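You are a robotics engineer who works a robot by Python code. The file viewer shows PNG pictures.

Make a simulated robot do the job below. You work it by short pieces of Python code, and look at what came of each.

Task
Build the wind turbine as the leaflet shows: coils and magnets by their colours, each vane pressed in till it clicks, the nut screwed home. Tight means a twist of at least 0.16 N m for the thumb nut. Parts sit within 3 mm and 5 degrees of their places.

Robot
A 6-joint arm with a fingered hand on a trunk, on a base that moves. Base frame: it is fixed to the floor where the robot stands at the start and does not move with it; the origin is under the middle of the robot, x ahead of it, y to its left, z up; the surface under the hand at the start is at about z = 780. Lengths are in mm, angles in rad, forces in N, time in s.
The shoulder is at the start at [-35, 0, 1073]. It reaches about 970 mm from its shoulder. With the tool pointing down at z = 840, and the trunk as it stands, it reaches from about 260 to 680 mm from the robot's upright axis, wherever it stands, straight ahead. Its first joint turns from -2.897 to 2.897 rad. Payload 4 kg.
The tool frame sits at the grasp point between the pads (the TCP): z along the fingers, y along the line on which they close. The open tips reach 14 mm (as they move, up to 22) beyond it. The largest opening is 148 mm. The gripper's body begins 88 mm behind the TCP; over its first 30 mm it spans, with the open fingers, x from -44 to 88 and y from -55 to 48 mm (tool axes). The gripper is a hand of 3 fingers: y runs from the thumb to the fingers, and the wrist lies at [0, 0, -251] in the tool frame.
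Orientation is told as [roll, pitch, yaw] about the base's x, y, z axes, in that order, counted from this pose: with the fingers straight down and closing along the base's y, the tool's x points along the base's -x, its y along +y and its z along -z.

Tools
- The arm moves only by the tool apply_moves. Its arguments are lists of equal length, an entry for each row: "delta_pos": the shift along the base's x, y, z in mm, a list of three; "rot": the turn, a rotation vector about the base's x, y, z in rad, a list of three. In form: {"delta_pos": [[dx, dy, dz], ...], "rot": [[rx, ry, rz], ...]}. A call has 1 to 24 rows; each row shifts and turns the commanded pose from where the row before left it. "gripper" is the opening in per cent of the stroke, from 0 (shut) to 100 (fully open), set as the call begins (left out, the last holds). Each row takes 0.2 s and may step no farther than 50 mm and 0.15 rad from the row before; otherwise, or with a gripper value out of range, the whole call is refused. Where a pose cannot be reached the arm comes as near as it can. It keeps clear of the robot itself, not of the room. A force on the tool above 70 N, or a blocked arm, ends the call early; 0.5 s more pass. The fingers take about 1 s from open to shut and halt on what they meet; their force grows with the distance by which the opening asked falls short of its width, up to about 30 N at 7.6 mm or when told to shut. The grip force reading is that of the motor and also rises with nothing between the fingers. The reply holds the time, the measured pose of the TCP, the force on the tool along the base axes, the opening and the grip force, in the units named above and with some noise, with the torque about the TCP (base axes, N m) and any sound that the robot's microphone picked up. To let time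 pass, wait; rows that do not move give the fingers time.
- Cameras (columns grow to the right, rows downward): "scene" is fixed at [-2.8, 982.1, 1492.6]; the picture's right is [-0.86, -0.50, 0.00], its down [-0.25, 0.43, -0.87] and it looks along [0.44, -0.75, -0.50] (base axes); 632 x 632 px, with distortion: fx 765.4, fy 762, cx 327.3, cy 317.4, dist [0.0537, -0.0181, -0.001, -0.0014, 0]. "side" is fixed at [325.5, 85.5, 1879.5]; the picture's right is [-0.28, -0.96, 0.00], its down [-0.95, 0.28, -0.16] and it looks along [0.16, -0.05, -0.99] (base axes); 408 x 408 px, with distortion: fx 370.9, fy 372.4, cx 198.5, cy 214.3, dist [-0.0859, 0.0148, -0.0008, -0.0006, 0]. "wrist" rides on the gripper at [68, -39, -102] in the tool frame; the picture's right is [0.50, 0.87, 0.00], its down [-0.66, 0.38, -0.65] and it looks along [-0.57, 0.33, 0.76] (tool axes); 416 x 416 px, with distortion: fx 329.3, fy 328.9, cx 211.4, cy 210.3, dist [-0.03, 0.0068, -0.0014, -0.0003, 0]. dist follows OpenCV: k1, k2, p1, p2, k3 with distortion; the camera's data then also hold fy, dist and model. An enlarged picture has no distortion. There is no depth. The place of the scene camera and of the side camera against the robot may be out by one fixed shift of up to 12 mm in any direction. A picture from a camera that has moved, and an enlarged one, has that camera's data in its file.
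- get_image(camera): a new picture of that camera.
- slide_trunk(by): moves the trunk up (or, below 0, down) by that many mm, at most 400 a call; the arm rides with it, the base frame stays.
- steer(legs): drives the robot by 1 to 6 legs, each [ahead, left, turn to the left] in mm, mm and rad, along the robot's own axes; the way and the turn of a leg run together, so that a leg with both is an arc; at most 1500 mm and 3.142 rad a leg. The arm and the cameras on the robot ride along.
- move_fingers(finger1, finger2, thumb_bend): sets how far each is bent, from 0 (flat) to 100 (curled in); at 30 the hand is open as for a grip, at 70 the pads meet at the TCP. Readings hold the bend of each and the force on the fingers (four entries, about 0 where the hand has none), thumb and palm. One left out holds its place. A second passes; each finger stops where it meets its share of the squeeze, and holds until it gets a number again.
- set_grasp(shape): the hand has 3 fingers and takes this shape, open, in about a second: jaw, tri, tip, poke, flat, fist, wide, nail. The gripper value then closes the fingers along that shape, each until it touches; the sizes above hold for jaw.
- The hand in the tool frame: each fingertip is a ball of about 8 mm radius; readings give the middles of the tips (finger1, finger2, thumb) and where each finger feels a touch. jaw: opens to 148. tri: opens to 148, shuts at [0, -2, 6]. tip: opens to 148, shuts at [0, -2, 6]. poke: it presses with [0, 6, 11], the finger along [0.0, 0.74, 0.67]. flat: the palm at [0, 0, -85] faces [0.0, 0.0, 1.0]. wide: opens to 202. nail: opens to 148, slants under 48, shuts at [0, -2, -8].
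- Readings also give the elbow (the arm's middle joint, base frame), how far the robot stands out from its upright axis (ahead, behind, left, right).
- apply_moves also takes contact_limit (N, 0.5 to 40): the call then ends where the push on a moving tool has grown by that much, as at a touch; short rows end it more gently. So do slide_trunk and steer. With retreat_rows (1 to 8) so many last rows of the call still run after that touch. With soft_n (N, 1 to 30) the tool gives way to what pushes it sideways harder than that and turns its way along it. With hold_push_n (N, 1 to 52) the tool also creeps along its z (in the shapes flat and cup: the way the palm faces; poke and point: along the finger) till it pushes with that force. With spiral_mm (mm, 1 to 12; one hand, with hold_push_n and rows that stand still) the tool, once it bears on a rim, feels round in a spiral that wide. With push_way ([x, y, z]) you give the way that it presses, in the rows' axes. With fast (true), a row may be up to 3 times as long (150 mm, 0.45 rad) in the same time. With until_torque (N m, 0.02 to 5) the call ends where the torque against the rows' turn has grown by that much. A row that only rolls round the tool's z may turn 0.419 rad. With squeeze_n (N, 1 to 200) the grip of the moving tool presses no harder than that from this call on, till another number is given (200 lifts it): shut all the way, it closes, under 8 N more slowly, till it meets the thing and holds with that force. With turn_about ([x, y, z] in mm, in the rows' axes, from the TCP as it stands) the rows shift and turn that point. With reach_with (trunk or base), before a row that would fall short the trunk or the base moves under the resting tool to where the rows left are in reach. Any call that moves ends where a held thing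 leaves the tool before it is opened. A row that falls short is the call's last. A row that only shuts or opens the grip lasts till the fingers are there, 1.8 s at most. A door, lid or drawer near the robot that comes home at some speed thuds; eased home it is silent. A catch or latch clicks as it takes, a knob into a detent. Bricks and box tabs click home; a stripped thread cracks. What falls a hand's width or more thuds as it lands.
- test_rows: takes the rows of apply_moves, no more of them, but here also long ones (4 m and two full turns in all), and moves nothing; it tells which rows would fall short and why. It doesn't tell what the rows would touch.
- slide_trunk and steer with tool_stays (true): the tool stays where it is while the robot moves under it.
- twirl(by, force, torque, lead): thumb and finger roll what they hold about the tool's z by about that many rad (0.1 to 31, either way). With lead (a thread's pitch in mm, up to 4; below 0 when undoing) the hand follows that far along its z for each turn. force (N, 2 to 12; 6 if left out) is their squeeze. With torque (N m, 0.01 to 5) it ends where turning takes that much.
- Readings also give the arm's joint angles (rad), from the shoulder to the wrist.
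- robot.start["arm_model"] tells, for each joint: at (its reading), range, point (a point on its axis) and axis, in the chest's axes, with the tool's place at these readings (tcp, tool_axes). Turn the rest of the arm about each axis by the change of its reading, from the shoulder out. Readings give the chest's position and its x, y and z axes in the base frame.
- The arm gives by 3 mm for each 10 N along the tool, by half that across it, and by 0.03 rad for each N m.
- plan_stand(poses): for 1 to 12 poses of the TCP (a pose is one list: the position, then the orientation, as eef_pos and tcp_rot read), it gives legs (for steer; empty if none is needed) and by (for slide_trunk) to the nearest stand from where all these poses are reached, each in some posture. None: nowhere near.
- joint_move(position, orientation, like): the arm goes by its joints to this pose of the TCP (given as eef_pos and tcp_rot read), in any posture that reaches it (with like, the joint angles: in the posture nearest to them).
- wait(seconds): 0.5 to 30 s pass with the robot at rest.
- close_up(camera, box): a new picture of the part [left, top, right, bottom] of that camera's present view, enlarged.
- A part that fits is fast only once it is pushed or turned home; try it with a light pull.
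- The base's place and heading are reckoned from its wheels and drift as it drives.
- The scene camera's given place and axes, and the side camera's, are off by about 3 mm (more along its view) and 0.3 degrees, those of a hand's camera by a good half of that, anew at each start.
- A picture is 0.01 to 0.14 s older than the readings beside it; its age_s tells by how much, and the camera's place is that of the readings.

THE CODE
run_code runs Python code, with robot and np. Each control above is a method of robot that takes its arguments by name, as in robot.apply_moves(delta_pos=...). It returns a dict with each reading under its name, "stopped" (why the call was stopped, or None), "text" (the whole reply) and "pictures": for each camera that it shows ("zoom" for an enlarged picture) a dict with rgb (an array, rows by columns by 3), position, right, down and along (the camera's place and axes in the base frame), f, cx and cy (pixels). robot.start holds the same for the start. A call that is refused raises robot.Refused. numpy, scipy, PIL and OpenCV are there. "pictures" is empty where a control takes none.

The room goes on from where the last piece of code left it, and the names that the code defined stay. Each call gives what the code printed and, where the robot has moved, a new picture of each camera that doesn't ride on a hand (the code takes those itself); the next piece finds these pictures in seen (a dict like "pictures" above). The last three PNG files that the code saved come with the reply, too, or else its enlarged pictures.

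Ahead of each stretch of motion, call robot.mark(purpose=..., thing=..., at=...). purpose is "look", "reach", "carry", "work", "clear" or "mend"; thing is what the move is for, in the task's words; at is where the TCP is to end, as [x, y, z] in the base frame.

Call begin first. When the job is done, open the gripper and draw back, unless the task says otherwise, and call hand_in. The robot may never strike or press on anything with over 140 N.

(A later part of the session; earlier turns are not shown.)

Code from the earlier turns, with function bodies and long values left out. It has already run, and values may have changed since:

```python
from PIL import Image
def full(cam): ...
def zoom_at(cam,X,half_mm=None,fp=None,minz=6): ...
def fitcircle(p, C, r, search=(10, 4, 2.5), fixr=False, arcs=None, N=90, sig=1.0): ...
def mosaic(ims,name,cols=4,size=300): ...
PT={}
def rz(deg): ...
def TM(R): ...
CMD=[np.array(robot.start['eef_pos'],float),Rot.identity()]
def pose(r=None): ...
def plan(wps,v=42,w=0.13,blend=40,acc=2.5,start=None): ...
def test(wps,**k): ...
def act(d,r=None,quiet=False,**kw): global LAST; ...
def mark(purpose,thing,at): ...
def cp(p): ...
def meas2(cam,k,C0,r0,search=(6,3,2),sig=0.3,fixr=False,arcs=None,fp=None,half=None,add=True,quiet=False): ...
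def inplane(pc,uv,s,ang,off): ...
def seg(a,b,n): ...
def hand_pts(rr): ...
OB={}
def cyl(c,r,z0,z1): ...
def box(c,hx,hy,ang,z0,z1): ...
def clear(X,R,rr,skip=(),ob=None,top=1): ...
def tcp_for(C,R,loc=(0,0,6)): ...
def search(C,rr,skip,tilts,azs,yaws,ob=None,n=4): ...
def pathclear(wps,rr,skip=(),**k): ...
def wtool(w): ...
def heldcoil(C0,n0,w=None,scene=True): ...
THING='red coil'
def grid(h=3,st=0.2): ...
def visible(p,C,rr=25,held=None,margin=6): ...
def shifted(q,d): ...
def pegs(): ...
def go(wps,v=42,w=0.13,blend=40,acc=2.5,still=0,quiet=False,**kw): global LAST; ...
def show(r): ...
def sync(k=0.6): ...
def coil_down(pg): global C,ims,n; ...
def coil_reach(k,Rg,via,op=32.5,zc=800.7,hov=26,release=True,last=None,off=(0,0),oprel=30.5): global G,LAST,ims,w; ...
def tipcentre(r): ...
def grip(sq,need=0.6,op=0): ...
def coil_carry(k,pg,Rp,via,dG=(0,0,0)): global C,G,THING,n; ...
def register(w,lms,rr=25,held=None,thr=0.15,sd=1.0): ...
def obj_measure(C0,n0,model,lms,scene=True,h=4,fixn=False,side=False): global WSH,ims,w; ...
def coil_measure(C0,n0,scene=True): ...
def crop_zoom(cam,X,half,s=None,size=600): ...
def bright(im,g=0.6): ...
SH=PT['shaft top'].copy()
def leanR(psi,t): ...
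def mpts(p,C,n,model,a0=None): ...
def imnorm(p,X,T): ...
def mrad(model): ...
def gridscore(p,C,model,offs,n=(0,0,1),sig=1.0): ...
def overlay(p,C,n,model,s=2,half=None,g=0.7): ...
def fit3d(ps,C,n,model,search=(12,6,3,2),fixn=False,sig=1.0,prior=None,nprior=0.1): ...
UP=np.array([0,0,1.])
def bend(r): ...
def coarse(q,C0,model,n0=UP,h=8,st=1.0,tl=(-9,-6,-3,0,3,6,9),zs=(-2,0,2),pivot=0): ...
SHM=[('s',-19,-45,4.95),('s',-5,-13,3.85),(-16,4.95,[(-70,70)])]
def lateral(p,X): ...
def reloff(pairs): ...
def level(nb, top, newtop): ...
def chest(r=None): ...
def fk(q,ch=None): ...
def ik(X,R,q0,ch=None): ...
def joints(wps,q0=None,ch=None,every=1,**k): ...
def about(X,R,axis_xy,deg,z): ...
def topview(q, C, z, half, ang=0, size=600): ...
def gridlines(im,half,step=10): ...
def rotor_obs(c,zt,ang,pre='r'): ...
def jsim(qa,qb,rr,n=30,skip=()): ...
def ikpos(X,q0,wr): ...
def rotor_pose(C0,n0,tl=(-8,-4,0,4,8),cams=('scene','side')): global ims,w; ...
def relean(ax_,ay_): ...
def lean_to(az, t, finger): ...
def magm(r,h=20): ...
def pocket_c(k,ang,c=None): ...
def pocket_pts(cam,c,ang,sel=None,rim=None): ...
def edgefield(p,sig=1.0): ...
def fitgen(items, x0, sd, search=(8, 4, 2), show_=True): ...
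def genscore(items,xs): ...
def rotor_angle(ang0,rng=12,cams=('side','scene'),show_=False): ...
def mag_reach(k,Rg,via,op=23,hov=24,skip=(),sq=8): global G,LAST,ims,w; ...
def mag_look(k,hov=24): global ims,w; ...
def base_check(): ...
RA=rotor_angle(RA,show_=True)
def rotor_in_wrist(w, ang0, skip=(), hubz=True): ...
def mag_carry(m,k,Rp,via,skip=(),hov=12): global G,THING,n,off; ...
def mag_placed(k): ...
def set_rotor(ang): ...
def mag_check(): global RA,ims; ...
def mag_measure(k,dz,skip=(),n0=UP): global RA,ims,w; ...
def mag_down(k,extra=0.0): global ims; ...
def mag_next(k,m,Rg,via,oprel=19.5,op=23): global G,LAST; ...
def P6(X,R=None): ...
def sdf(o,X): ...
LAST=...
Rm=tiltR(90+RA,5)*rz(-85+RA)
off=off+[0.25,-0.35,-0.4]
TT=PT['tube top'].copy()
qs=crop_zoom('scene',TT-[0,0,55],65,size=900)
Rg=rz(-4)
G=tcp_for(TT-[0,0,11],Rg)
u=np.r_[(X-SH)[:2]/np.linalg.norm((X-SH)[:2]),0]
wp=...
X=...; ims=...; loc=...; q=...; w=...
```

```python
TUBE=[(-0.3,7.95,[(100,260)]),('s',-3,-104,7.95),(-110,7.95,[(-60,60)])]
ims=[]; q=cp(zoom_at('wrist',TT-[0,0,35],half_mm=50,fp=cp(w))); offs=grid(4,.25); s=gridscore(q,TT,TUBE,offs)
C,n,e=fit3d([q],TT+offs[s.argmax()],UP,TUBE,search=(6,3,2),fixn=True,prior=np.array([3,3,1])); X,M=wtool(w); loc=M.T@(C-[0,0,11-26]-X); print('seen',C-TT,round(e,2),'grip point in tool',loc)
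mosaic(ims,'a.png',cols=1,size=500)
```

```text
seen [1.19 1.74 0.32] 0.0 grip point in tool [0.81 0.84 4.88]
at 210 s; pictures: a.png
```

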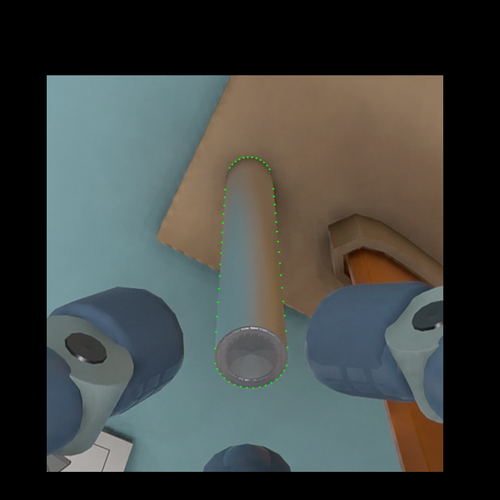

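```python
G=G+TM(Rg)@np.array([0.5,0.8,0])-[0,0,1.0]
Rp=rz(-4); H=np.array([*SH[:2],SH[2]+8+110-12+6])+[1,0,0]
save=CMD[:]; CMD[:]=[G,Rg]; wp=[(G+[0,0,70],None,25),(G+[-25,-45,185],None,70),(H+[18,30,10],Rp,25),(H,Rp)]
ok=pathclear(wp,14,skip=['tube'])>4 and test(wp); Q,RQ=plan(wp); print([(round(np.linalg.norm(q_[:2]-SH[:2])),round(q_[2]-104-SH[2])) for q_ in Q]); CMD[:]=save
if ok:
    r=go([(G,Rg)],contact_limit=4,acc=1.5)
    if not r['stopped']:
        r=grip(7.5)
        if 9<r['gripper_width']<19:
            del OB['tube']; mark('carry','spacer tube',H-[0,0,156])
            r=go(wp,still=2,squeeze_n=10); print(r['fingertips'],r['finger forces'],tipcentre(r))
            w=full('wrist'); X,M=wtool(w)
            ims=[w['rgb'],crop_zoom('scene',SH+[0,0,50],80)['rgb']]; mosaic(ims,'a.png',cols=2,size=600)
```

```text
clearance (13.7, 'V1', 'tip2', 0)
12 rows: every row is in reach
[(244, -213), (244, -205), (244, -181), (241, -142), (226, -104), (209, -68), (182, -37), (148, -16), (109, -4), (70, 8), (32, 15), (8, 10), (1, 8)]
t 211.3 pos [634.2, 135.3, 893.8] err [ 0.8 -0.1  0.9] [-0.  -0.1  0.2] F [-0.2, 0.7, 0.9] T [0.0, 0.0, -0.01] w 28.9 gf 0.0 stop 
grip t 212.8 w 12.7 gf 7.3 [[11.9, 6.9, 4.7], [-11.9, 7.1, 5.2], [-0.4, -12.7, 4.2]] [6.4, 6.1, 0.0, 0.0, 6.6, 0.1] (array([-0.05,  0.74]), np.float64(13.445911998493418))
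t 215.7 pos [511.5, -76.8, 1113.4] err [ 0.8 -2.2 -0.9] [ 0.1 -0.1  0.2] F [0.03, -0.11, -0.24] T [-0.01, 0.0, 0.02] w 12.6 gf 10.5 stop 
[[11.9, 6.9, 4.7], [-11.3, 5.7, 5.0], [-0.4, -12.7, 4.2]] [9.2, 7.7, 0.1, 0.0, 9.3, 0.0] (array([0.61, 0.33]), np.float64(13.065266470240717))
at 216 s; pictures: scene, side, a.png
```

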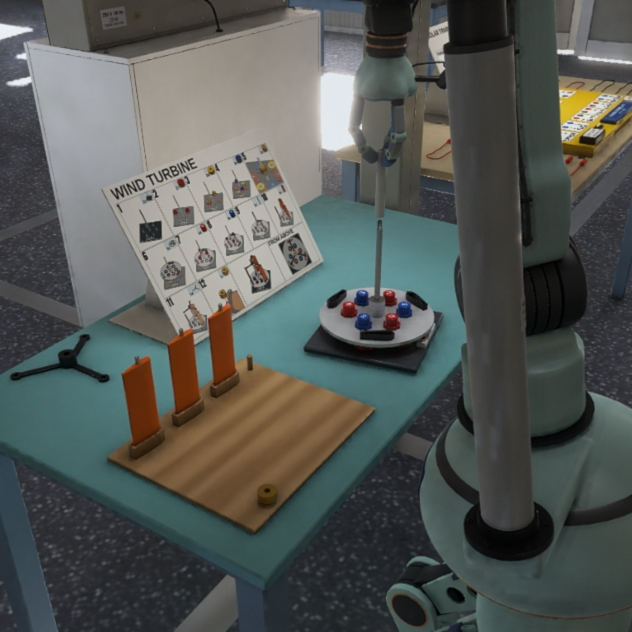

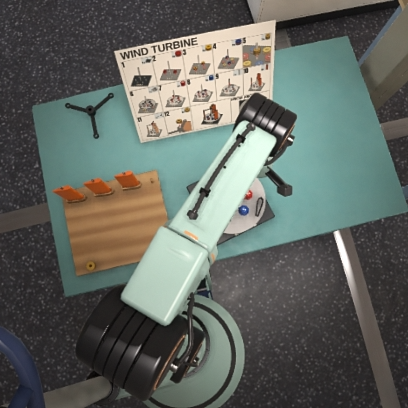

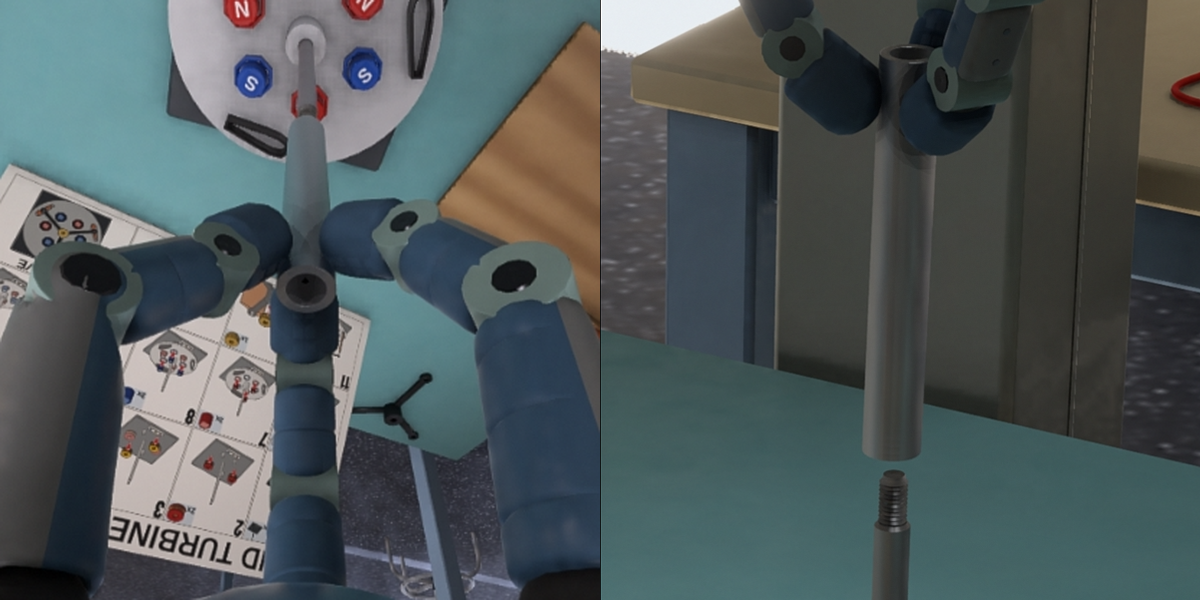

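```python
import inspect
ims.clear()
w=cp(full('wrist')); 
X,Rm=pose()
top0=np.array([SH[0],SH[1],1114.3-6+12]); bot0=top0-[0,0,110]
qs=crop_zoom('scene',[*SH[:2],1040],90,size=900)
qs2=crop_zoom('scene',[*SH[:2],1005],30,size=600)
qw=crop_zoom('wrist',[*SH[:2],1005],30,size=600)
mosaic([bright(w['rgb'],.7),bright(qs['rgb'],.7),bright(qs2['rgb'],.7),bright(qw['rgb'],.7)],'a.png',2,600)
print(LAST['fingertips'],tipcentre(LAST))
```

```text
[[11.9, 6.9, 4.7], [-11.3, 5.7, 5.0], [-0.4, -12.7, 4.2]] (array([0.61, 0.33]), np.float64(13.065266470240717))
at 216 s; pictures: a.png
```

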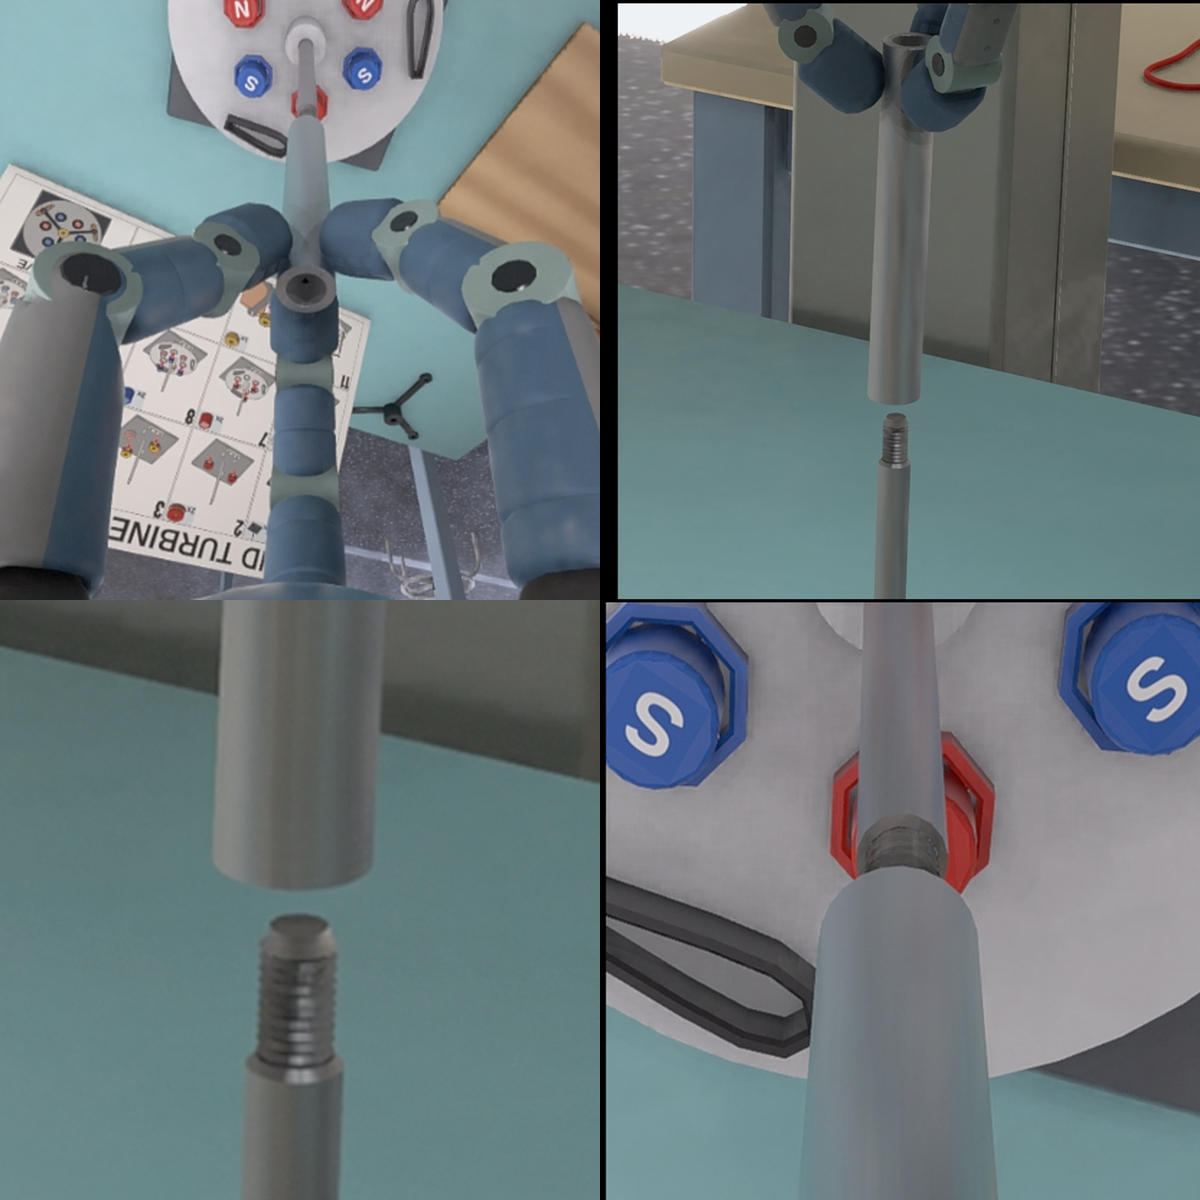

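```python
ims.clear()
TB=[('s',3,60,7.95),(0,7.95,[(-60,60)])]
b0=np.array([SH[0],SH[1],1010.])
qs3=crop_zoom('scene',[*SH[:2],1015],60,size=900)
qw3=crop_zoom('wrist',[*SH[:2],1005],45,size=900)
bs,ns,e1=fit3d([qs3],b0,UP,TB,prior=np.array([2,2,5.]))
ss,_,e2=fit3d([qs3],SH,UP,SHM,fixn=True,prior=np.array([2,2,2.]))
TBw=[('s',3,40,7.95),(0,7.95,[(-60,60)])]
bw,nw,e3=fit3d([qw3],b0,UP,TBw,prior=np.array([2,2,1.]))
sw,_,e4=fit3d([qw3],SH,UP,[('s',-19,-45,4.95),(-16,4.95,[(-70,70)])],fixn=True,prior=np.array([2,2,1.]))
print(bs,ns,e1,ss,e2);print(bw,nw,e3,sw,e4)
print(reloff([(qs3,bs,ss),(qw3,bw,sw)]), lateral(qs3,SH),lateral(qw3,SH))
print('tilt lateral',np.degrees(ns[:2]@lateral(qs3,SH)),np.degrees(nw[:2]@lateral(qw3,SH)))
mosaic(ims,'a.png',2,500)
```

```text
[ 508.75  -70.6  1011.05] [-0.02  0.    1.  ] 0.03365682644024091 [ 510.88  -77.12 1002.09] 0.03441723598083154
[ 509.34  -75.46 1009.34] [0.09 0.05 1.  ] 0.025884966024458778 [ 508.55  -75.01 1000.79] 0.05192625835880302
[ 1.17 -0.25] [0.9  0.44] [-0.45  0.89]
tilt lateral -0.7780434790871908 0.3247946997594937
at 216 s; pictures: a.png
```

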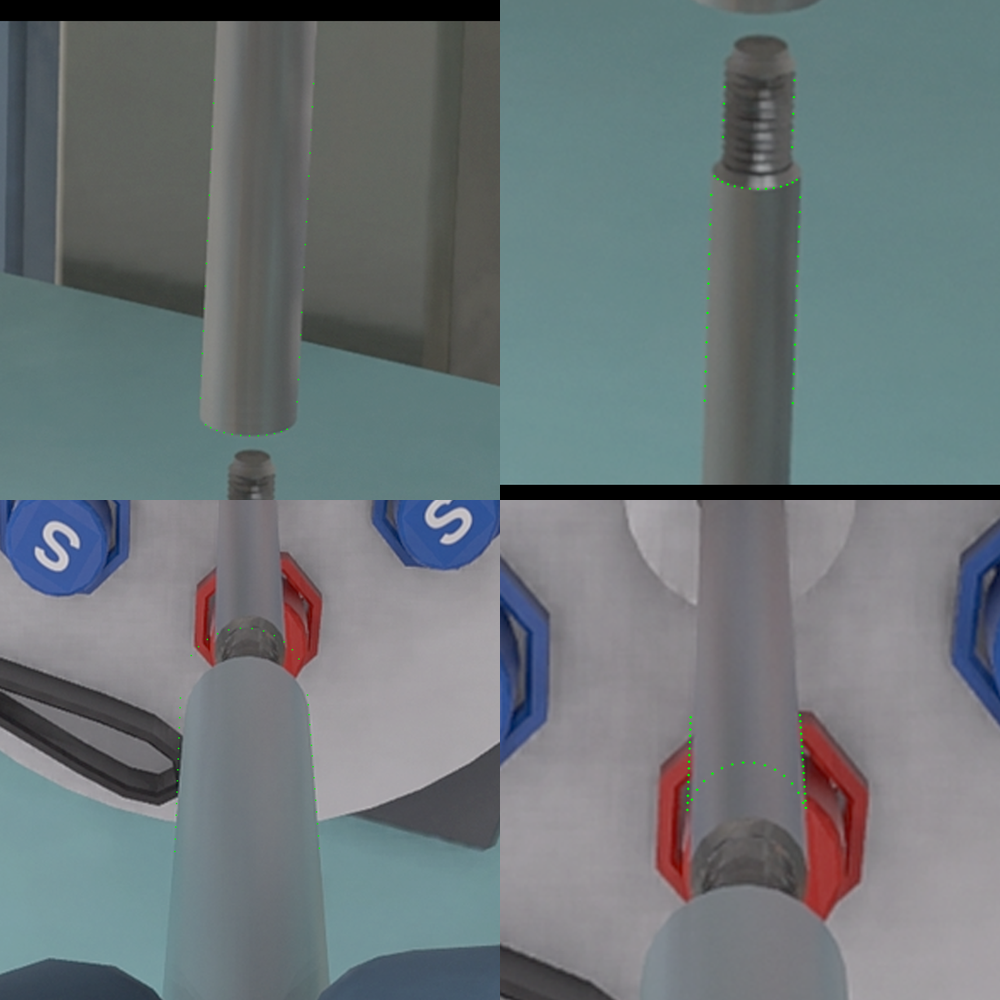

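```python
ims.clear()
def fitc(q,C,model,n=UP,h=4,zs=(0,),fixn=True,prior=(1,1,1),st=.25):
    offs=np.vstack([grid(h,st)+[0,0,z] for z in zs]); s=gridscore(q,C,model,offs,n,sig=1.5); C1=C+offs[s.argmax()]
    return fit3d([q],C1,n,model,search=(4,2),fixn=fixn,prior=np.array(prior,float))
def latfit(q,C,model,n=UP,h=3,zr=5):
    u=np.r_[lateral(q,C),0]; offs=np.array([u*a+[0,0,z] for a in np.arange(-h,h,.1) for z in np.arange(-zr,zr+.01,.25)])
    s=gridscore(q,C,model,offs,n,sig=1.5); C1=C+offs[s.argmax()]; ims.append(overlay(q,C1,n,model)); return C1
TB2=[('s',2,15,7.95),(0,7.95,[(-60,60)])]
bs=latfit(qs3,b0,TB2); ss=latfit(qs3,SH,SHM)
print(bs,ss,(bs-ss)[:2]@lateral(qs3,SH))
bw,_,e3=fitc(qw3,np.array([*SH[:2],bs[2]]),TB2,h=6,prior=(1,1,.05))
sw,_,e4=fitc(qw3,SH,[('s',-19,-45,4.95),(-16,4.95,[(-70,70)])],h=6,prior=(1,1,.05))
print(bw,sw,bw-sw)
print(reloff([(qs3,bs,ss),(qw3,bw,sw)]))
mosaic(ims,'a.png',2,500)
```

```text
[ 510.3   -74.29 1009.25] [ 509.67  -74.6  1003.3 ] 0.6999999999999982
[ 512.57  -73.48 1009.25] [ 511.9   -73.12 1002.31] [ 0.66 -0.35  6.94]
[ 0.89 -0.24]
at 216 s; pictures: a.png
```

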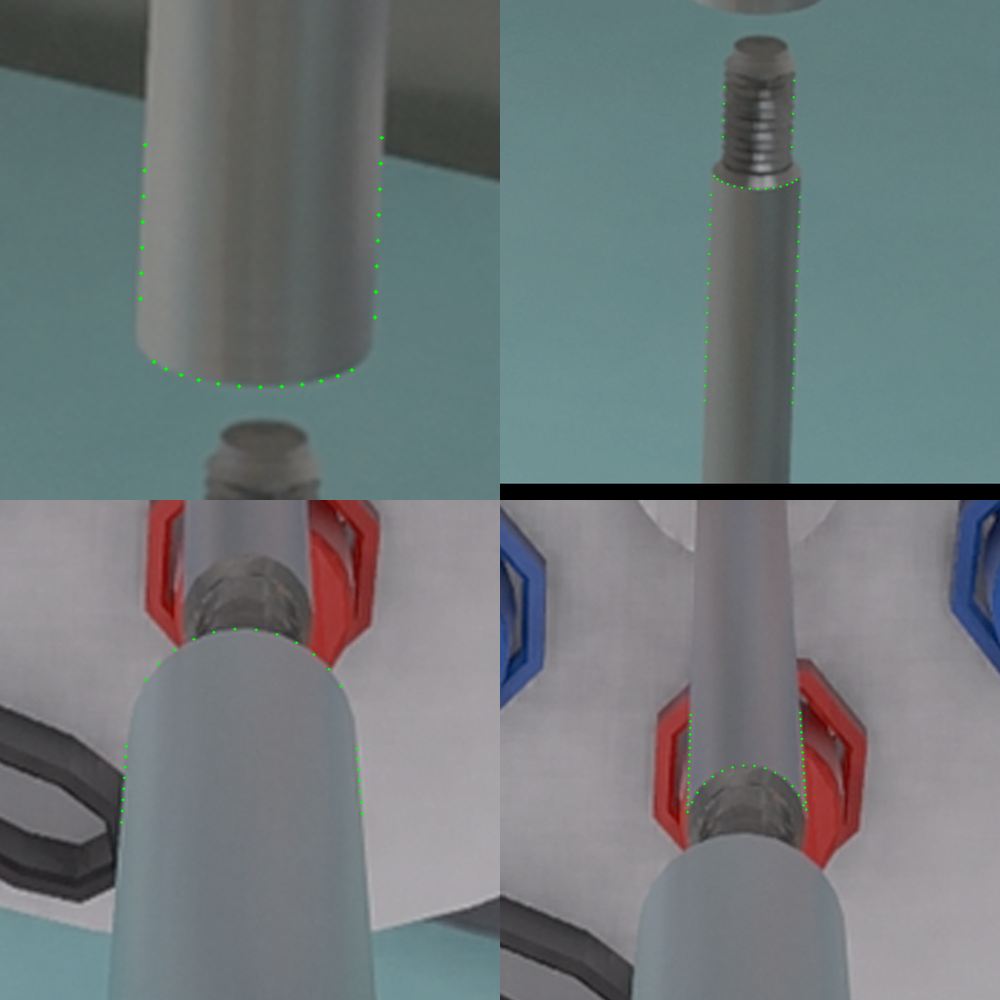

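```python
P0=CMD[0].copy()
mark('carry','spacer tube',[P0[0]+.6,P0[1]+.4,P0[2]-154])
wps=[(P0+[-.8,.3,-5],None,2),(P0+[-.7,.3,-34],None)]
if test(wps+[(P0+[.6,.4,-156],None)]):
    r=go(wps,v=5,acc=1,contact_limit=3.5)
    print(r['fingertips'],r['finger forces'])
```

```text
7 rows: every row is in reach
t 217.6 pos [510.2, -74.8, 1092.7] err [ 0.3 -0.5  0. ] [-0.  -0.1  0.2] F [-0.3, -0.9, -0.7] T [-0.02, 0.01, 0.03] w 11.8 gf 10.2 stop stopped in row 7: the force on the tool changed by as much as was aske
[[11.7, 5.9, 5.1], [-11.3, 5.7, 5.0], [-0.3, -13.3, 6.6]] [8.9, 7.5, 0.0, 0.0, 9.8, 0.1]
at 218 s; pictures: scene, side
```

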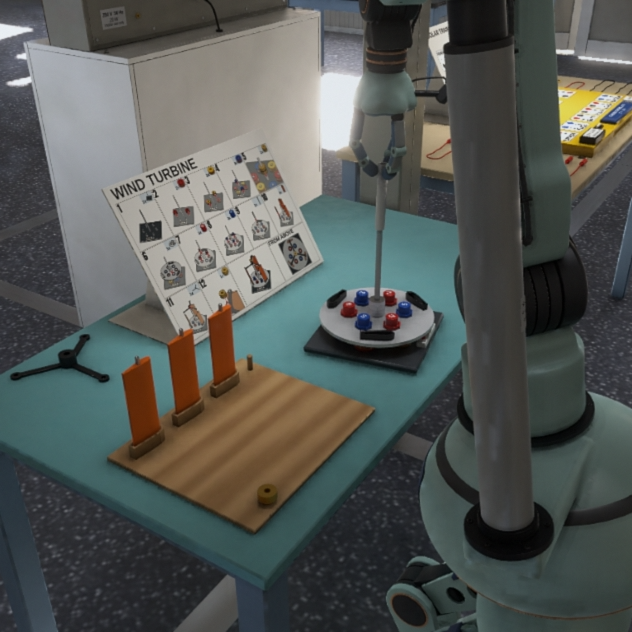

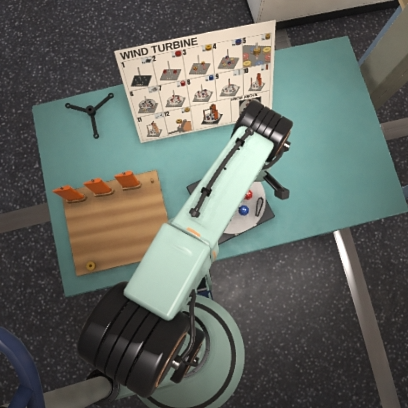

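```python
ims.clear()
print(LAST['text'][:900])
qs=crop_zoom('scene',[*SH[:2],1030],80,size=900)
qs2=crop_zoom('scene',[*SH[:2],990],25,size=600)
qw=crop_zoom('wrist',[*SH[:2],990],25,size=600); w=cp(full('wrist'))
mosaic([bright(w['rgb'],.7),bright(qs['rgb'],.7),bright(qs2['rgb'],.7),bright(qw['rgb'],.7)],'a.png',2,600)
```

```text
time_s: 217.6
eef_pos: [510.2, -74.8, 1092.7]
tcp_rot: [0.0, -0.001, -0.067]
wrist_force: [-0.3, -0.9, -0.7]
torque: [-0.02, 0.01, 0.03]
gripper_width: 11.8
gripper_force: 10.2
shape: jaw
bend: [67.0, 68.0, 67.0]
finger forces: [8.9, 7.5, 0.0, 0.0, 9.8, 0.1]
fingertips: [[11.7, 5.9, 5.1], [-11.3, 5.7, 5.0], [-0.3, -13.3, 6.6]]
touch: [[8.4, 3.2, 4.8], [-6.9, 3.0, 5.0], [1.1, -8.5, 5.3]]
joint angles: [0.784, -0.061, 0.0, 1.911, 0.129, 1.175, -2.327]
elbow: [278.1, 166.9, 1439.3]
joints allow a turn about the tool's z of: [5.236, -0.698]
trunk travel left (down, up): [-225.0, 92.0]
robot x, y, heading: [240.3, 175.5, 0.005]
stands out: [324.0, 302.0, 354.0, 312.0]
chest position: [177.0, 175.9, 1078.8]
chest axes: [[0.9857, 0.0031, -0.1686], [-0.0031, 1.0, 0.0], [0.1686, 0.0005, 0.9857]]
stopped in row 7: the force on the tool changed by as much as was asked; the commanded pose now lies o
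at 218 s; pictures: a.png
```

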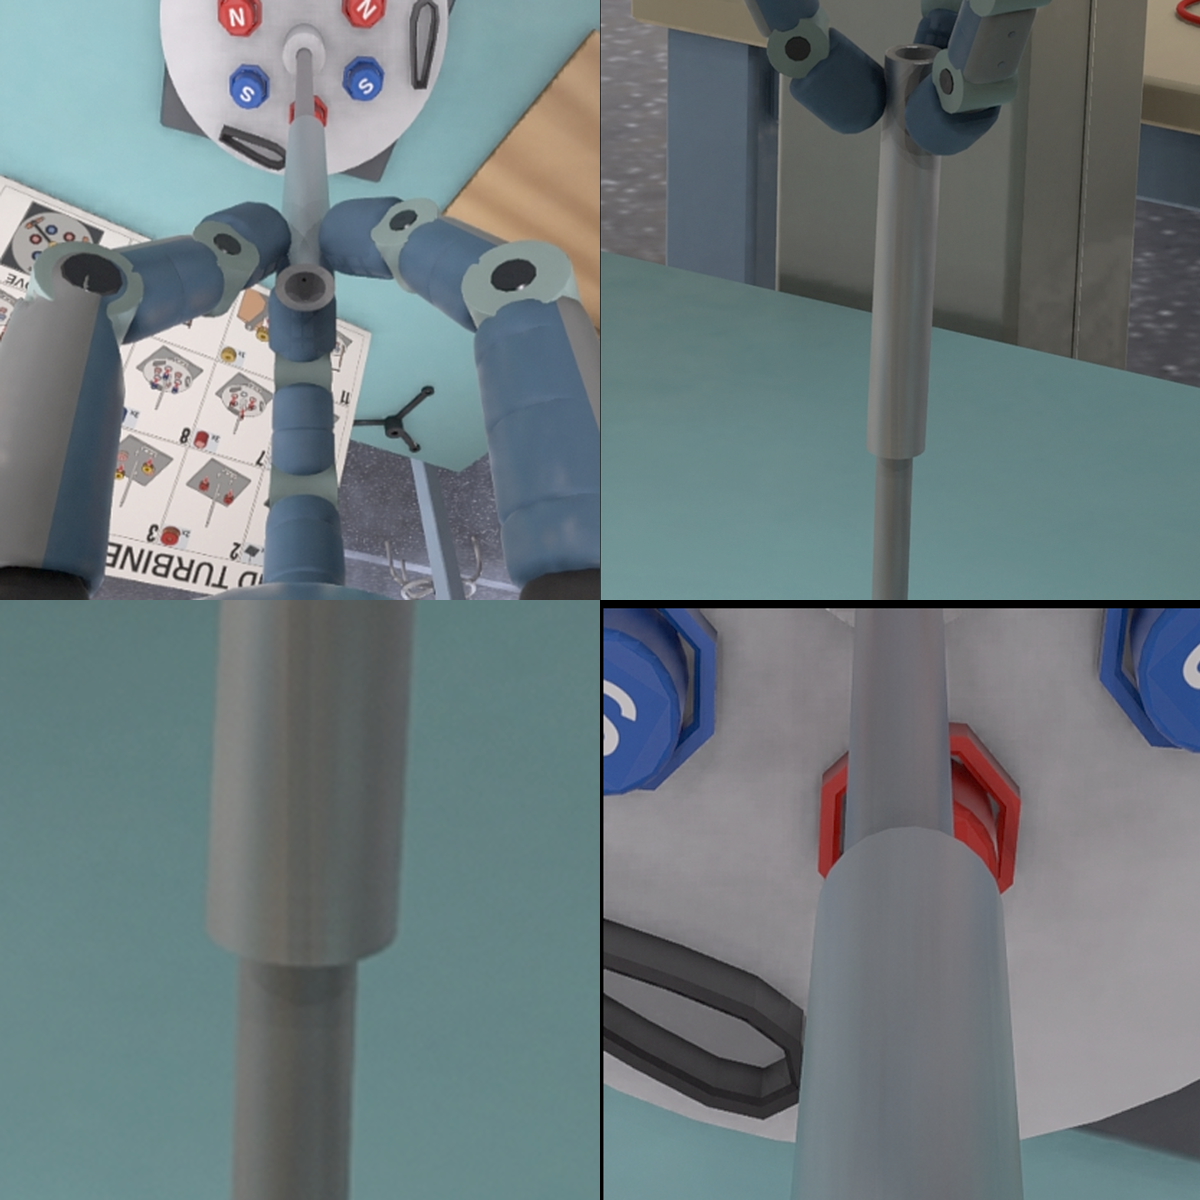

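```python
ims.clear()
SL=[('s',-20,-40,4.95)]
def tubemeas(zb):
    qs3=crop_zoom('scene',[*SH[:2],zb+20],60,size=900); qw3=crop_zoom('wrist',[*SH[:2],zb],45,size=900)
    b0=np.array([*SH[:2],zb])
    bs=latfit(qs3,b0,TB2); ss=latfit(qs3,b0,[('s',-9,-30,4.95)],zr=0)
    ts=latfit(qs3,b0+[0,0,65],[('s',-8,8,7.95)],zr=0)
    bw,_,e3=fitc(qw3,np.array([*SH[:2],bs[2]-1]),TB2,h=6,prior=(1,1,.05))
    sw=latfit(qw3,bw,[('s',-12,-40,4.95)],zr=0)
    print('zb',bs[2]-1,'scene lat',(bs-ss)[:2]@lateral(qs3,SH),'top',(ts-ss)[:2]@lateral(qs3,SH),'wrist lat',(bw-sw)[:2]@lateral(qw3,SH))
    o=reloff([(qs3,bs,ss),(qw3,bw,sw)]); print(o); return o
tubemeas(986.5)
mosaic(ims,'a.png',3,400)
```

```text
zb 986.5 scene lat -0.3000000000000074 top -1.300000000000013 wrist lat 0.9999558840549311
[-0.71  0.77]
at 218 s; pictures: a.png
```

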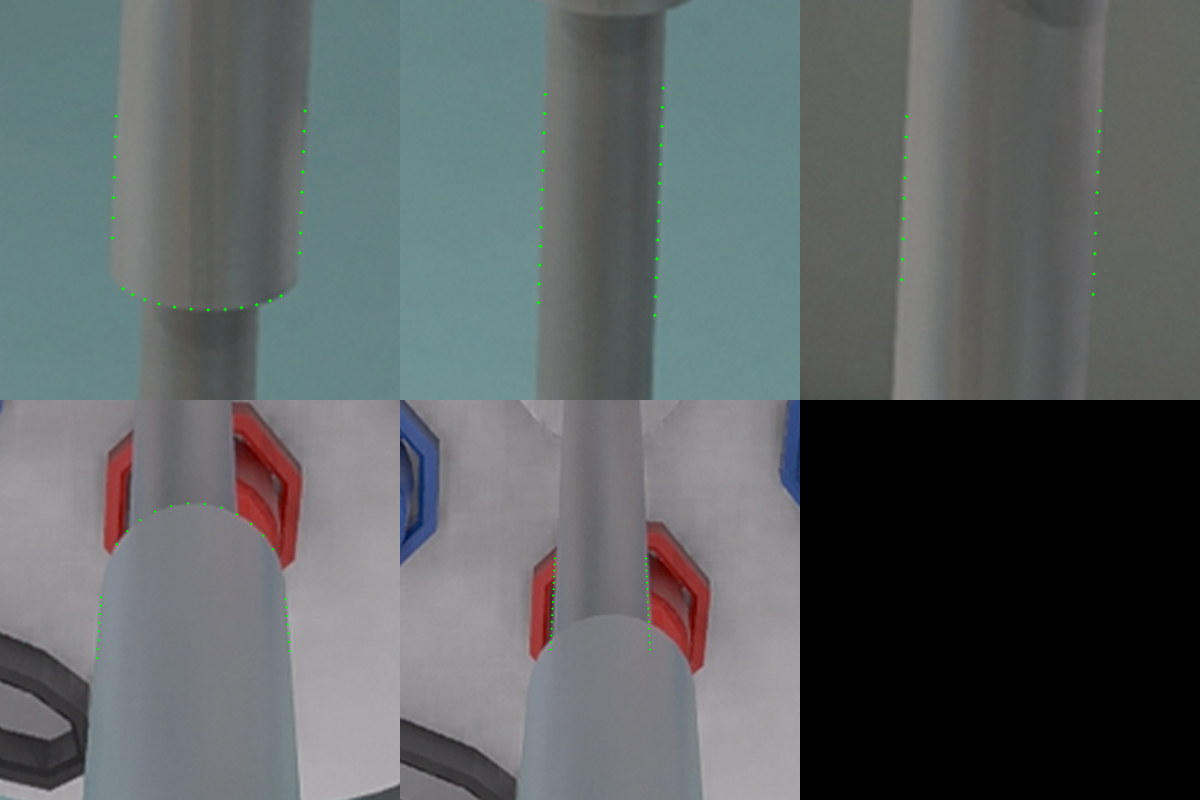

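```python
P1=CMD[0].copy(); print(P1)
wps=[(P1+[.8,-.7,-.5],None,.3),(P1+[1.4,-.6,-18],None)]
r=go(wps,v=4,acc=2,contact_limit=4)
print(r['fingertips'],r['finger forces'])
```

```text
[ 509.93  -74.3  1092.7 ]
t 219.4 pos [510.8, -76.9, 1073.3] err [-0.5 -2.  -1.4] [-0.  -0.1  0.2] F [0.0, -0.6, -0.1] T [0.01, 0.0, -0.01] w 11.8 gf 10.4 stop 
[[11.7, 5.9, 5.1], [-11.3, 5.7, 5.0], [-0.3, -13.3, 6.6]] [8.8, 7.5, 0.1, 0.1, 10.0, 0.0]
at 219 s; pictures: scene, side
```

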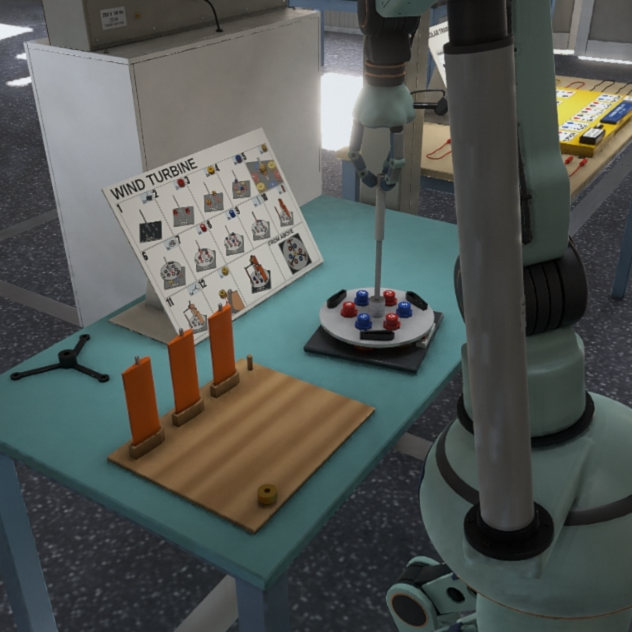

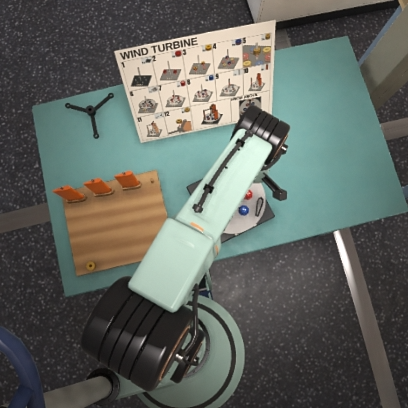

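```python
P2=CMD[0].copy()
r=go([(P2+[0,0,-102],None)],v=22,acc=2)
r=go([(P2+[0,0,-117],None)],v=4,acc=.5,contact_limit=4)
print(r['fingertips'],r['finger forces'],CMD[0])
ims.clear()
qs2=crop_zoom('scene',[*SH[:2],860],35,size=600); qs=crop_zoom('scene',[*SH[:2],940],90,size=600)
mosaic([bright(qs['rgb'],.7),bright(qs2['rgb'],.7)],'a.png',2,600)
```

```text
t 221.1 pos [512.4, -75.9, 972.7] err [ 1.1 -1.   0. ] [-0.  -0.1  0.2] F [-0.9, 0.2, -1.1] T [0.03, -0.04, 0.0] w 11.8 gf 10.7 stop 
t 222.4 pos [511.4, -76.3, 959.1] err [ 0.1 -1.4  1.4] [ 0.1 -0.   0.2] F [-0.9, 0.6, 2.2] T [0.02, -0.01, 0.01] w 11.7 gf 9.9 stop 
[[13.2, 6.8, 4.9], [-11.3, 5.7, 5.0], [0.4, -12.5, 6.8]] [9.1, 7.8, 0.0, 0.0, 10.2, 0.0] [511.33 -74.9  957.7 ]
at 222 s; pictures: scene, side, a.png
```

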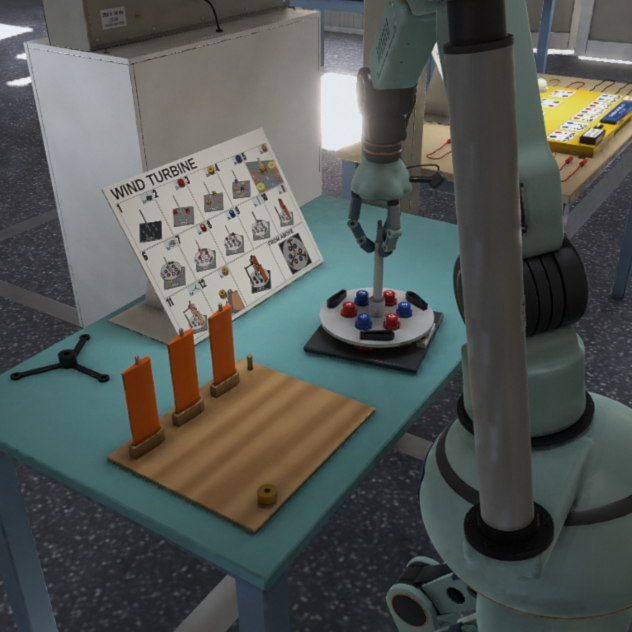

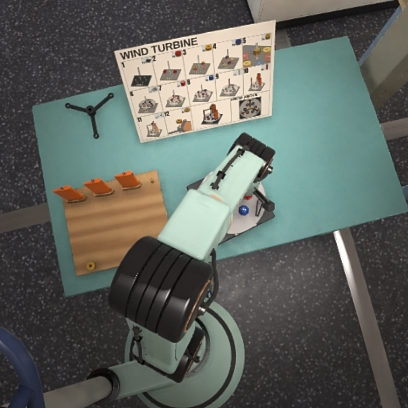

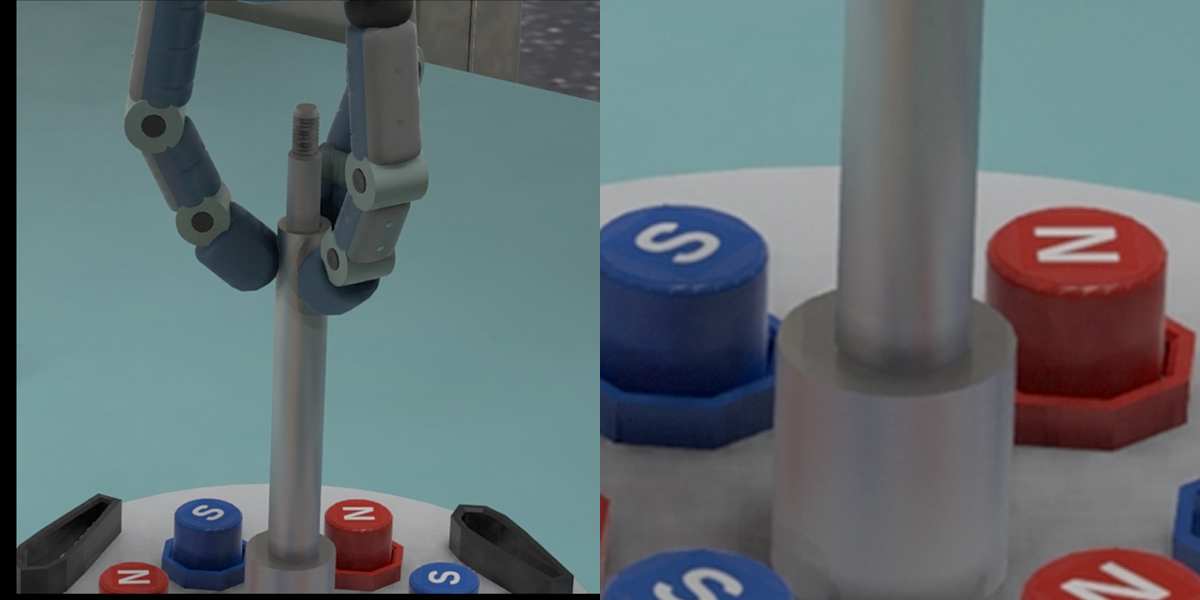

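```python
ims.clear()
print({k:np.round(v,1).tolist() for k,v in PT.items()})
print(list(OB.keys())); print(OB['V1'],OB['V1p'] if 'V1p' in OB else None)
A=[crop_zoom('scene',[641,290,870],130,size=900)['rgb'],crop_zoom('side',[641,290,870],130,size=900)['rgb']]
mosaic([bright(a,.7) for a in A],'a.png',2,800)
A=[crop_zoom('scene',[645,368,915],40,size=600)['rgb'],crop_zoom('scene',[645,368,810],40,size=600)['rgb'],crop_zoom('side',[645,368,900],50,size=600)['rgb'],crop_zoom('side',[637,198,900],50,size=600)['rgb']]
mosaic([bright(a,.7) for a in A],'b.png',2,600)
```

```text
{'B1': [472.2, 255.0, 806.6], 'B2': [552.7, 369.8, 806.6], 'R1': [581.2, 210.2, 806.6], 'R2': [588.6, 274.4, 806.6], 'Y1': [593.0, 152.0, 806.6], 'Y2': [458.2, 167.8, 806.6], 'brg': [494.7, 311.7, 812.5], 'hub top': [626.7, -413.3, 816.8], 'nut': [439.2, 371.7, 804.5], 'pegA': [555.6, -36.1, 814.7], 'pegB': [566.1, -95.1, 814.7], 'pegC': [520.0, -133.7, 814.7], 'pegD': [463.7, -113.1, 814.7], 'pegE': [453.3, -54.0, 814.7], 'pegF': [499.3, -15.5, 814.7], 'shaft top': [509.7, -74.6, 1002.3], 'sp a': [954.6, 333.3, 786.0], 'sp b': [948.1, 191.4, 786.0], 'sp c': [828.5, 268.0, 786.0], 'sp hub': [910.8, 263.9, 802.6], 'tube top': [633.9, 134.6, 898.9], 'R1old': [531.1, 189.5, 806.6], 'N1': [529.3, -250.3, 800.7], 'S1': [482.7, -239.2, 800.7], 'N2': [457.0, -371.0, 800.7], 'S2': [396.3, -361.5, 800.7], 'board c1': [409.6, 125.6, 788.0], 'board c2': [423.7, 422.9, 785.5], 'V1pin': [637.4, 193.8, 940.1], 'V2pin': [641.3, 278.7, 939.8], 'V3pin': [645.0, 363.0, 939.5], 'V1te': [638.5, 221.3, 927.7], 'V2te': [642.6, 306.2, 927.3], 'V3te': [646.4, 391.4, 927.3], 'S3': [714.9, 141.6, 800.7], 'N3': [421.6, -254.0, 800.7]}
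['nut', 'V1', 'V1p', 'V1h', 'V2', 'V2p', 'V2h', 'V3', 'V3p', 'V3h', 'shaft', 'leaf', 'rdisc', 'rhub', 'rp0', 'rp1', 'rp2', 'rp3', 'rp4', 'rp5', 'rs0', 'rs1', 'rs2', 'm0', 'm4', 'm2', 'm3', 'leafbase', 'm5', 'm1']
('b', array([637.43, 193.79]), (5.5, 29, -2.6), 788, 928) ('c', array([637.43, 193.79]), 3, 900, 941)
at 222 s; pictures: a.png, b.png
```

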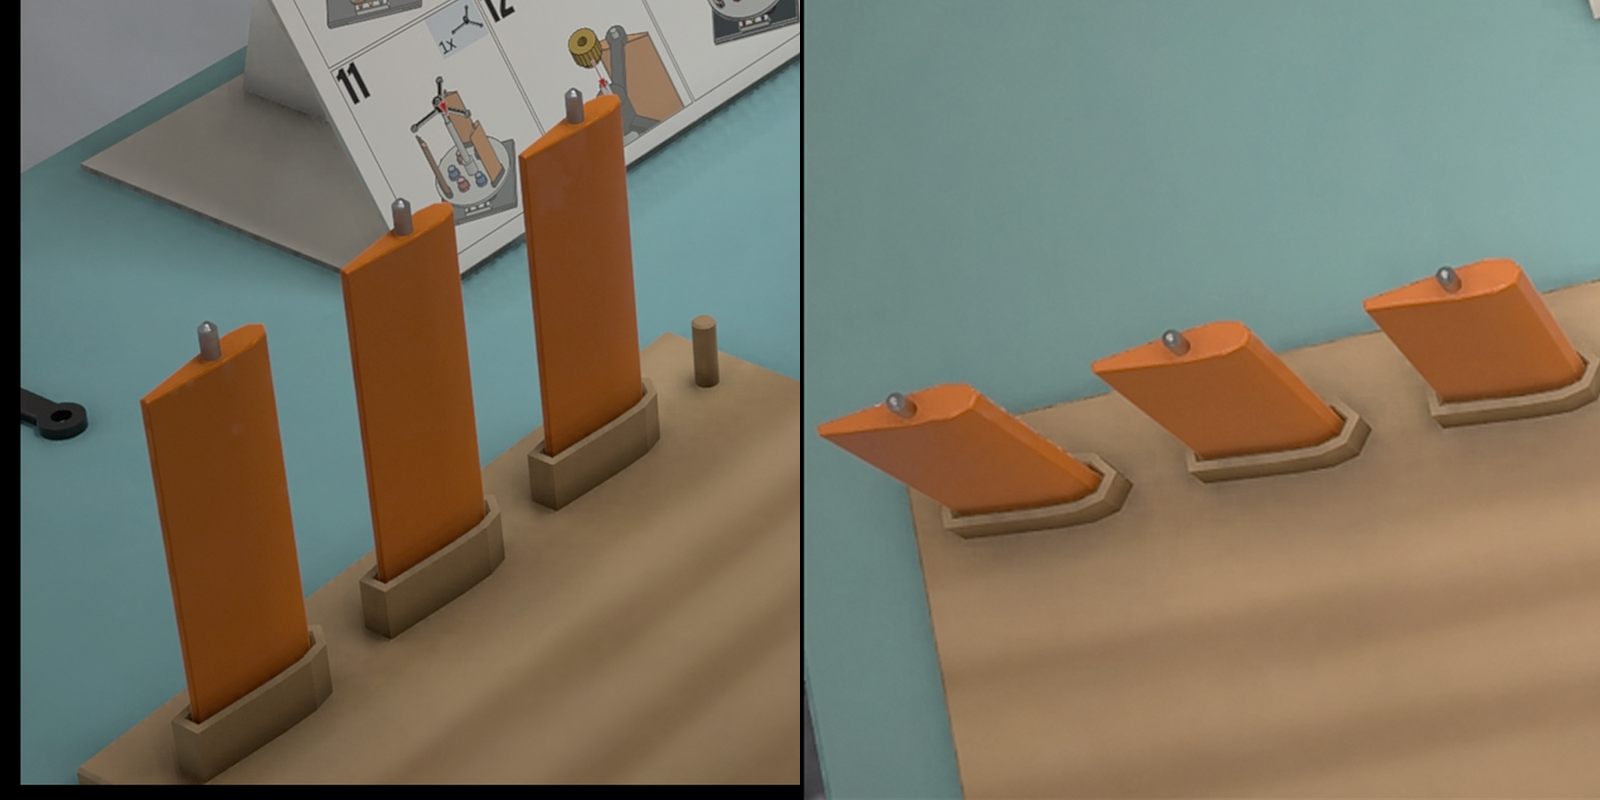

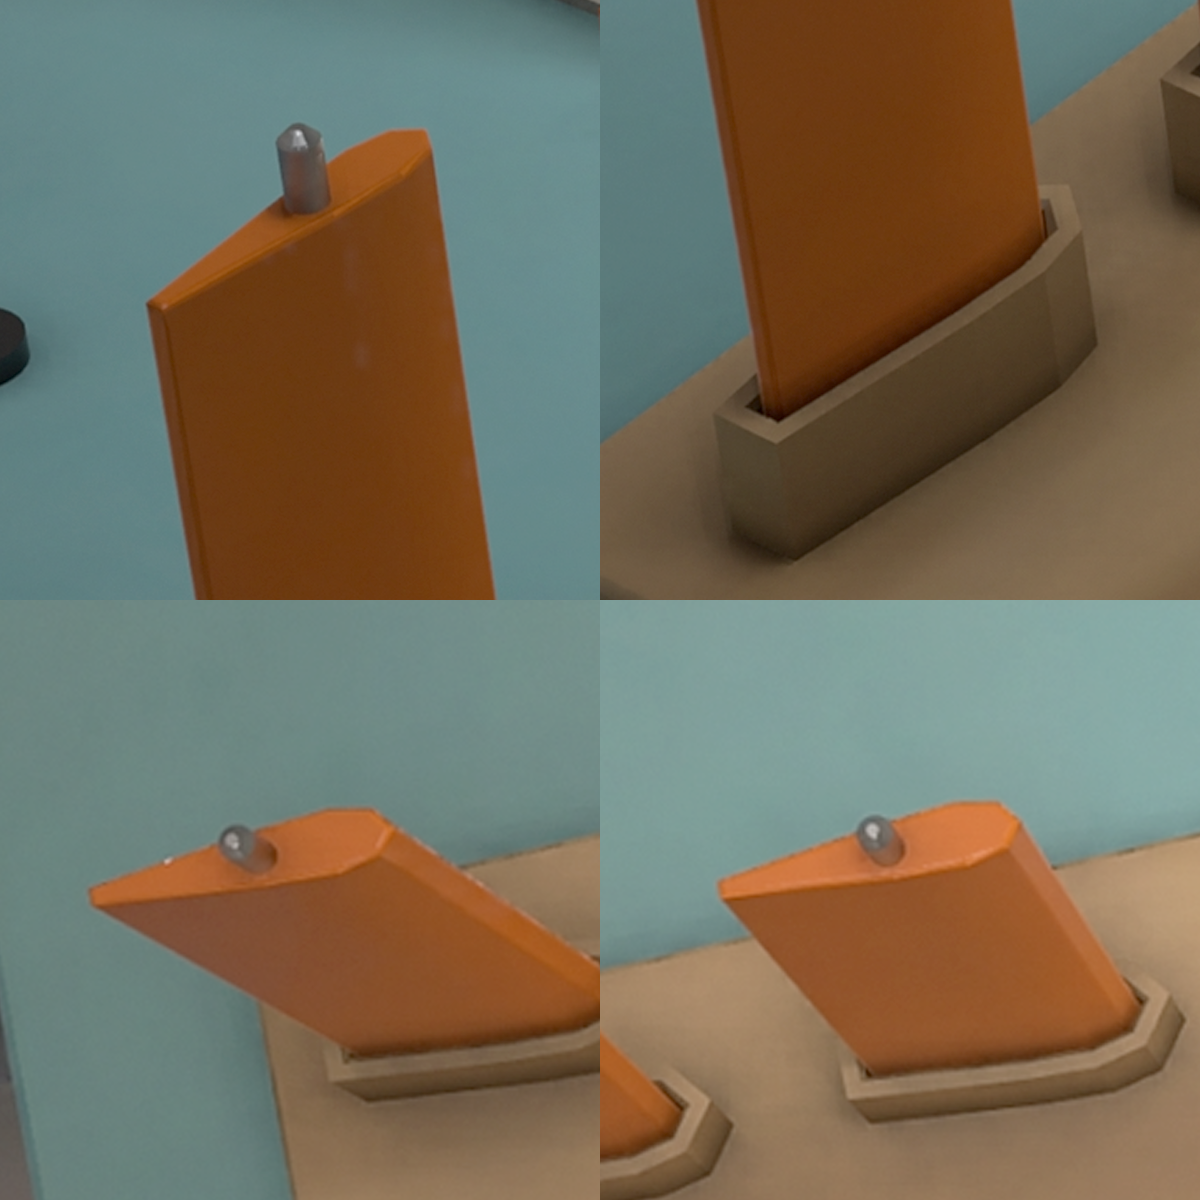

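```python
ims.clear()
A=[]
for k in ('V1','V2','V3'):
    P=PT[k+'pin']; q=crop_zoom('side',[*P[:2],927],45,size=800); A.append(gridlines(bright(topview(q,P,927.5,32,ang=-2.6),.7),32,5))
for k in ('V1','V2','V3'):
    P=PT[k+'pin']; q=crop_zoom('scene',[*P[:2],927],45,size=800); A.append(gridlines(bright(topview(q,P,927.5,32,ang=-2.6),.7),32,5))
mosaic(A,'a.png',3,600)
RA=rotor_angle(RA)
A=[]
for k in range(3):
    a=RA+120*k; C=SH[:2]+82*np.array([np.cos(np.radians(a)),np.sin(np.radians(a))])
    q=crop_zoom('scene',[*C,838],45,size=800); A.append(gridlines(bright(topview(q,C,838.6,32,ang=a),.45),32,5))
for k in range(3):
    a=RA+120*k; C=SH[:2]+82*np.array([np.cos(np.radians(a)),np.sin(np.radians(a))])
    try:
        q=crop_zoom('wrist',[*C,838],45,size=800); A.append(gridlines(bright(topview(q,C,838.6,32,ang=a),.45),32,5))
    except Exception as e: print(e)
mosaic(A,'b.png',3,600)
Image.fromarray(bright(full('wrist')['rgb'],.7)).resize((832,832)).save('c.png')
```

```text
rotor angle [-0.4] (np.float64(0.2), 204)
at 222 s; pictures: a.png, b.png, c.png
```

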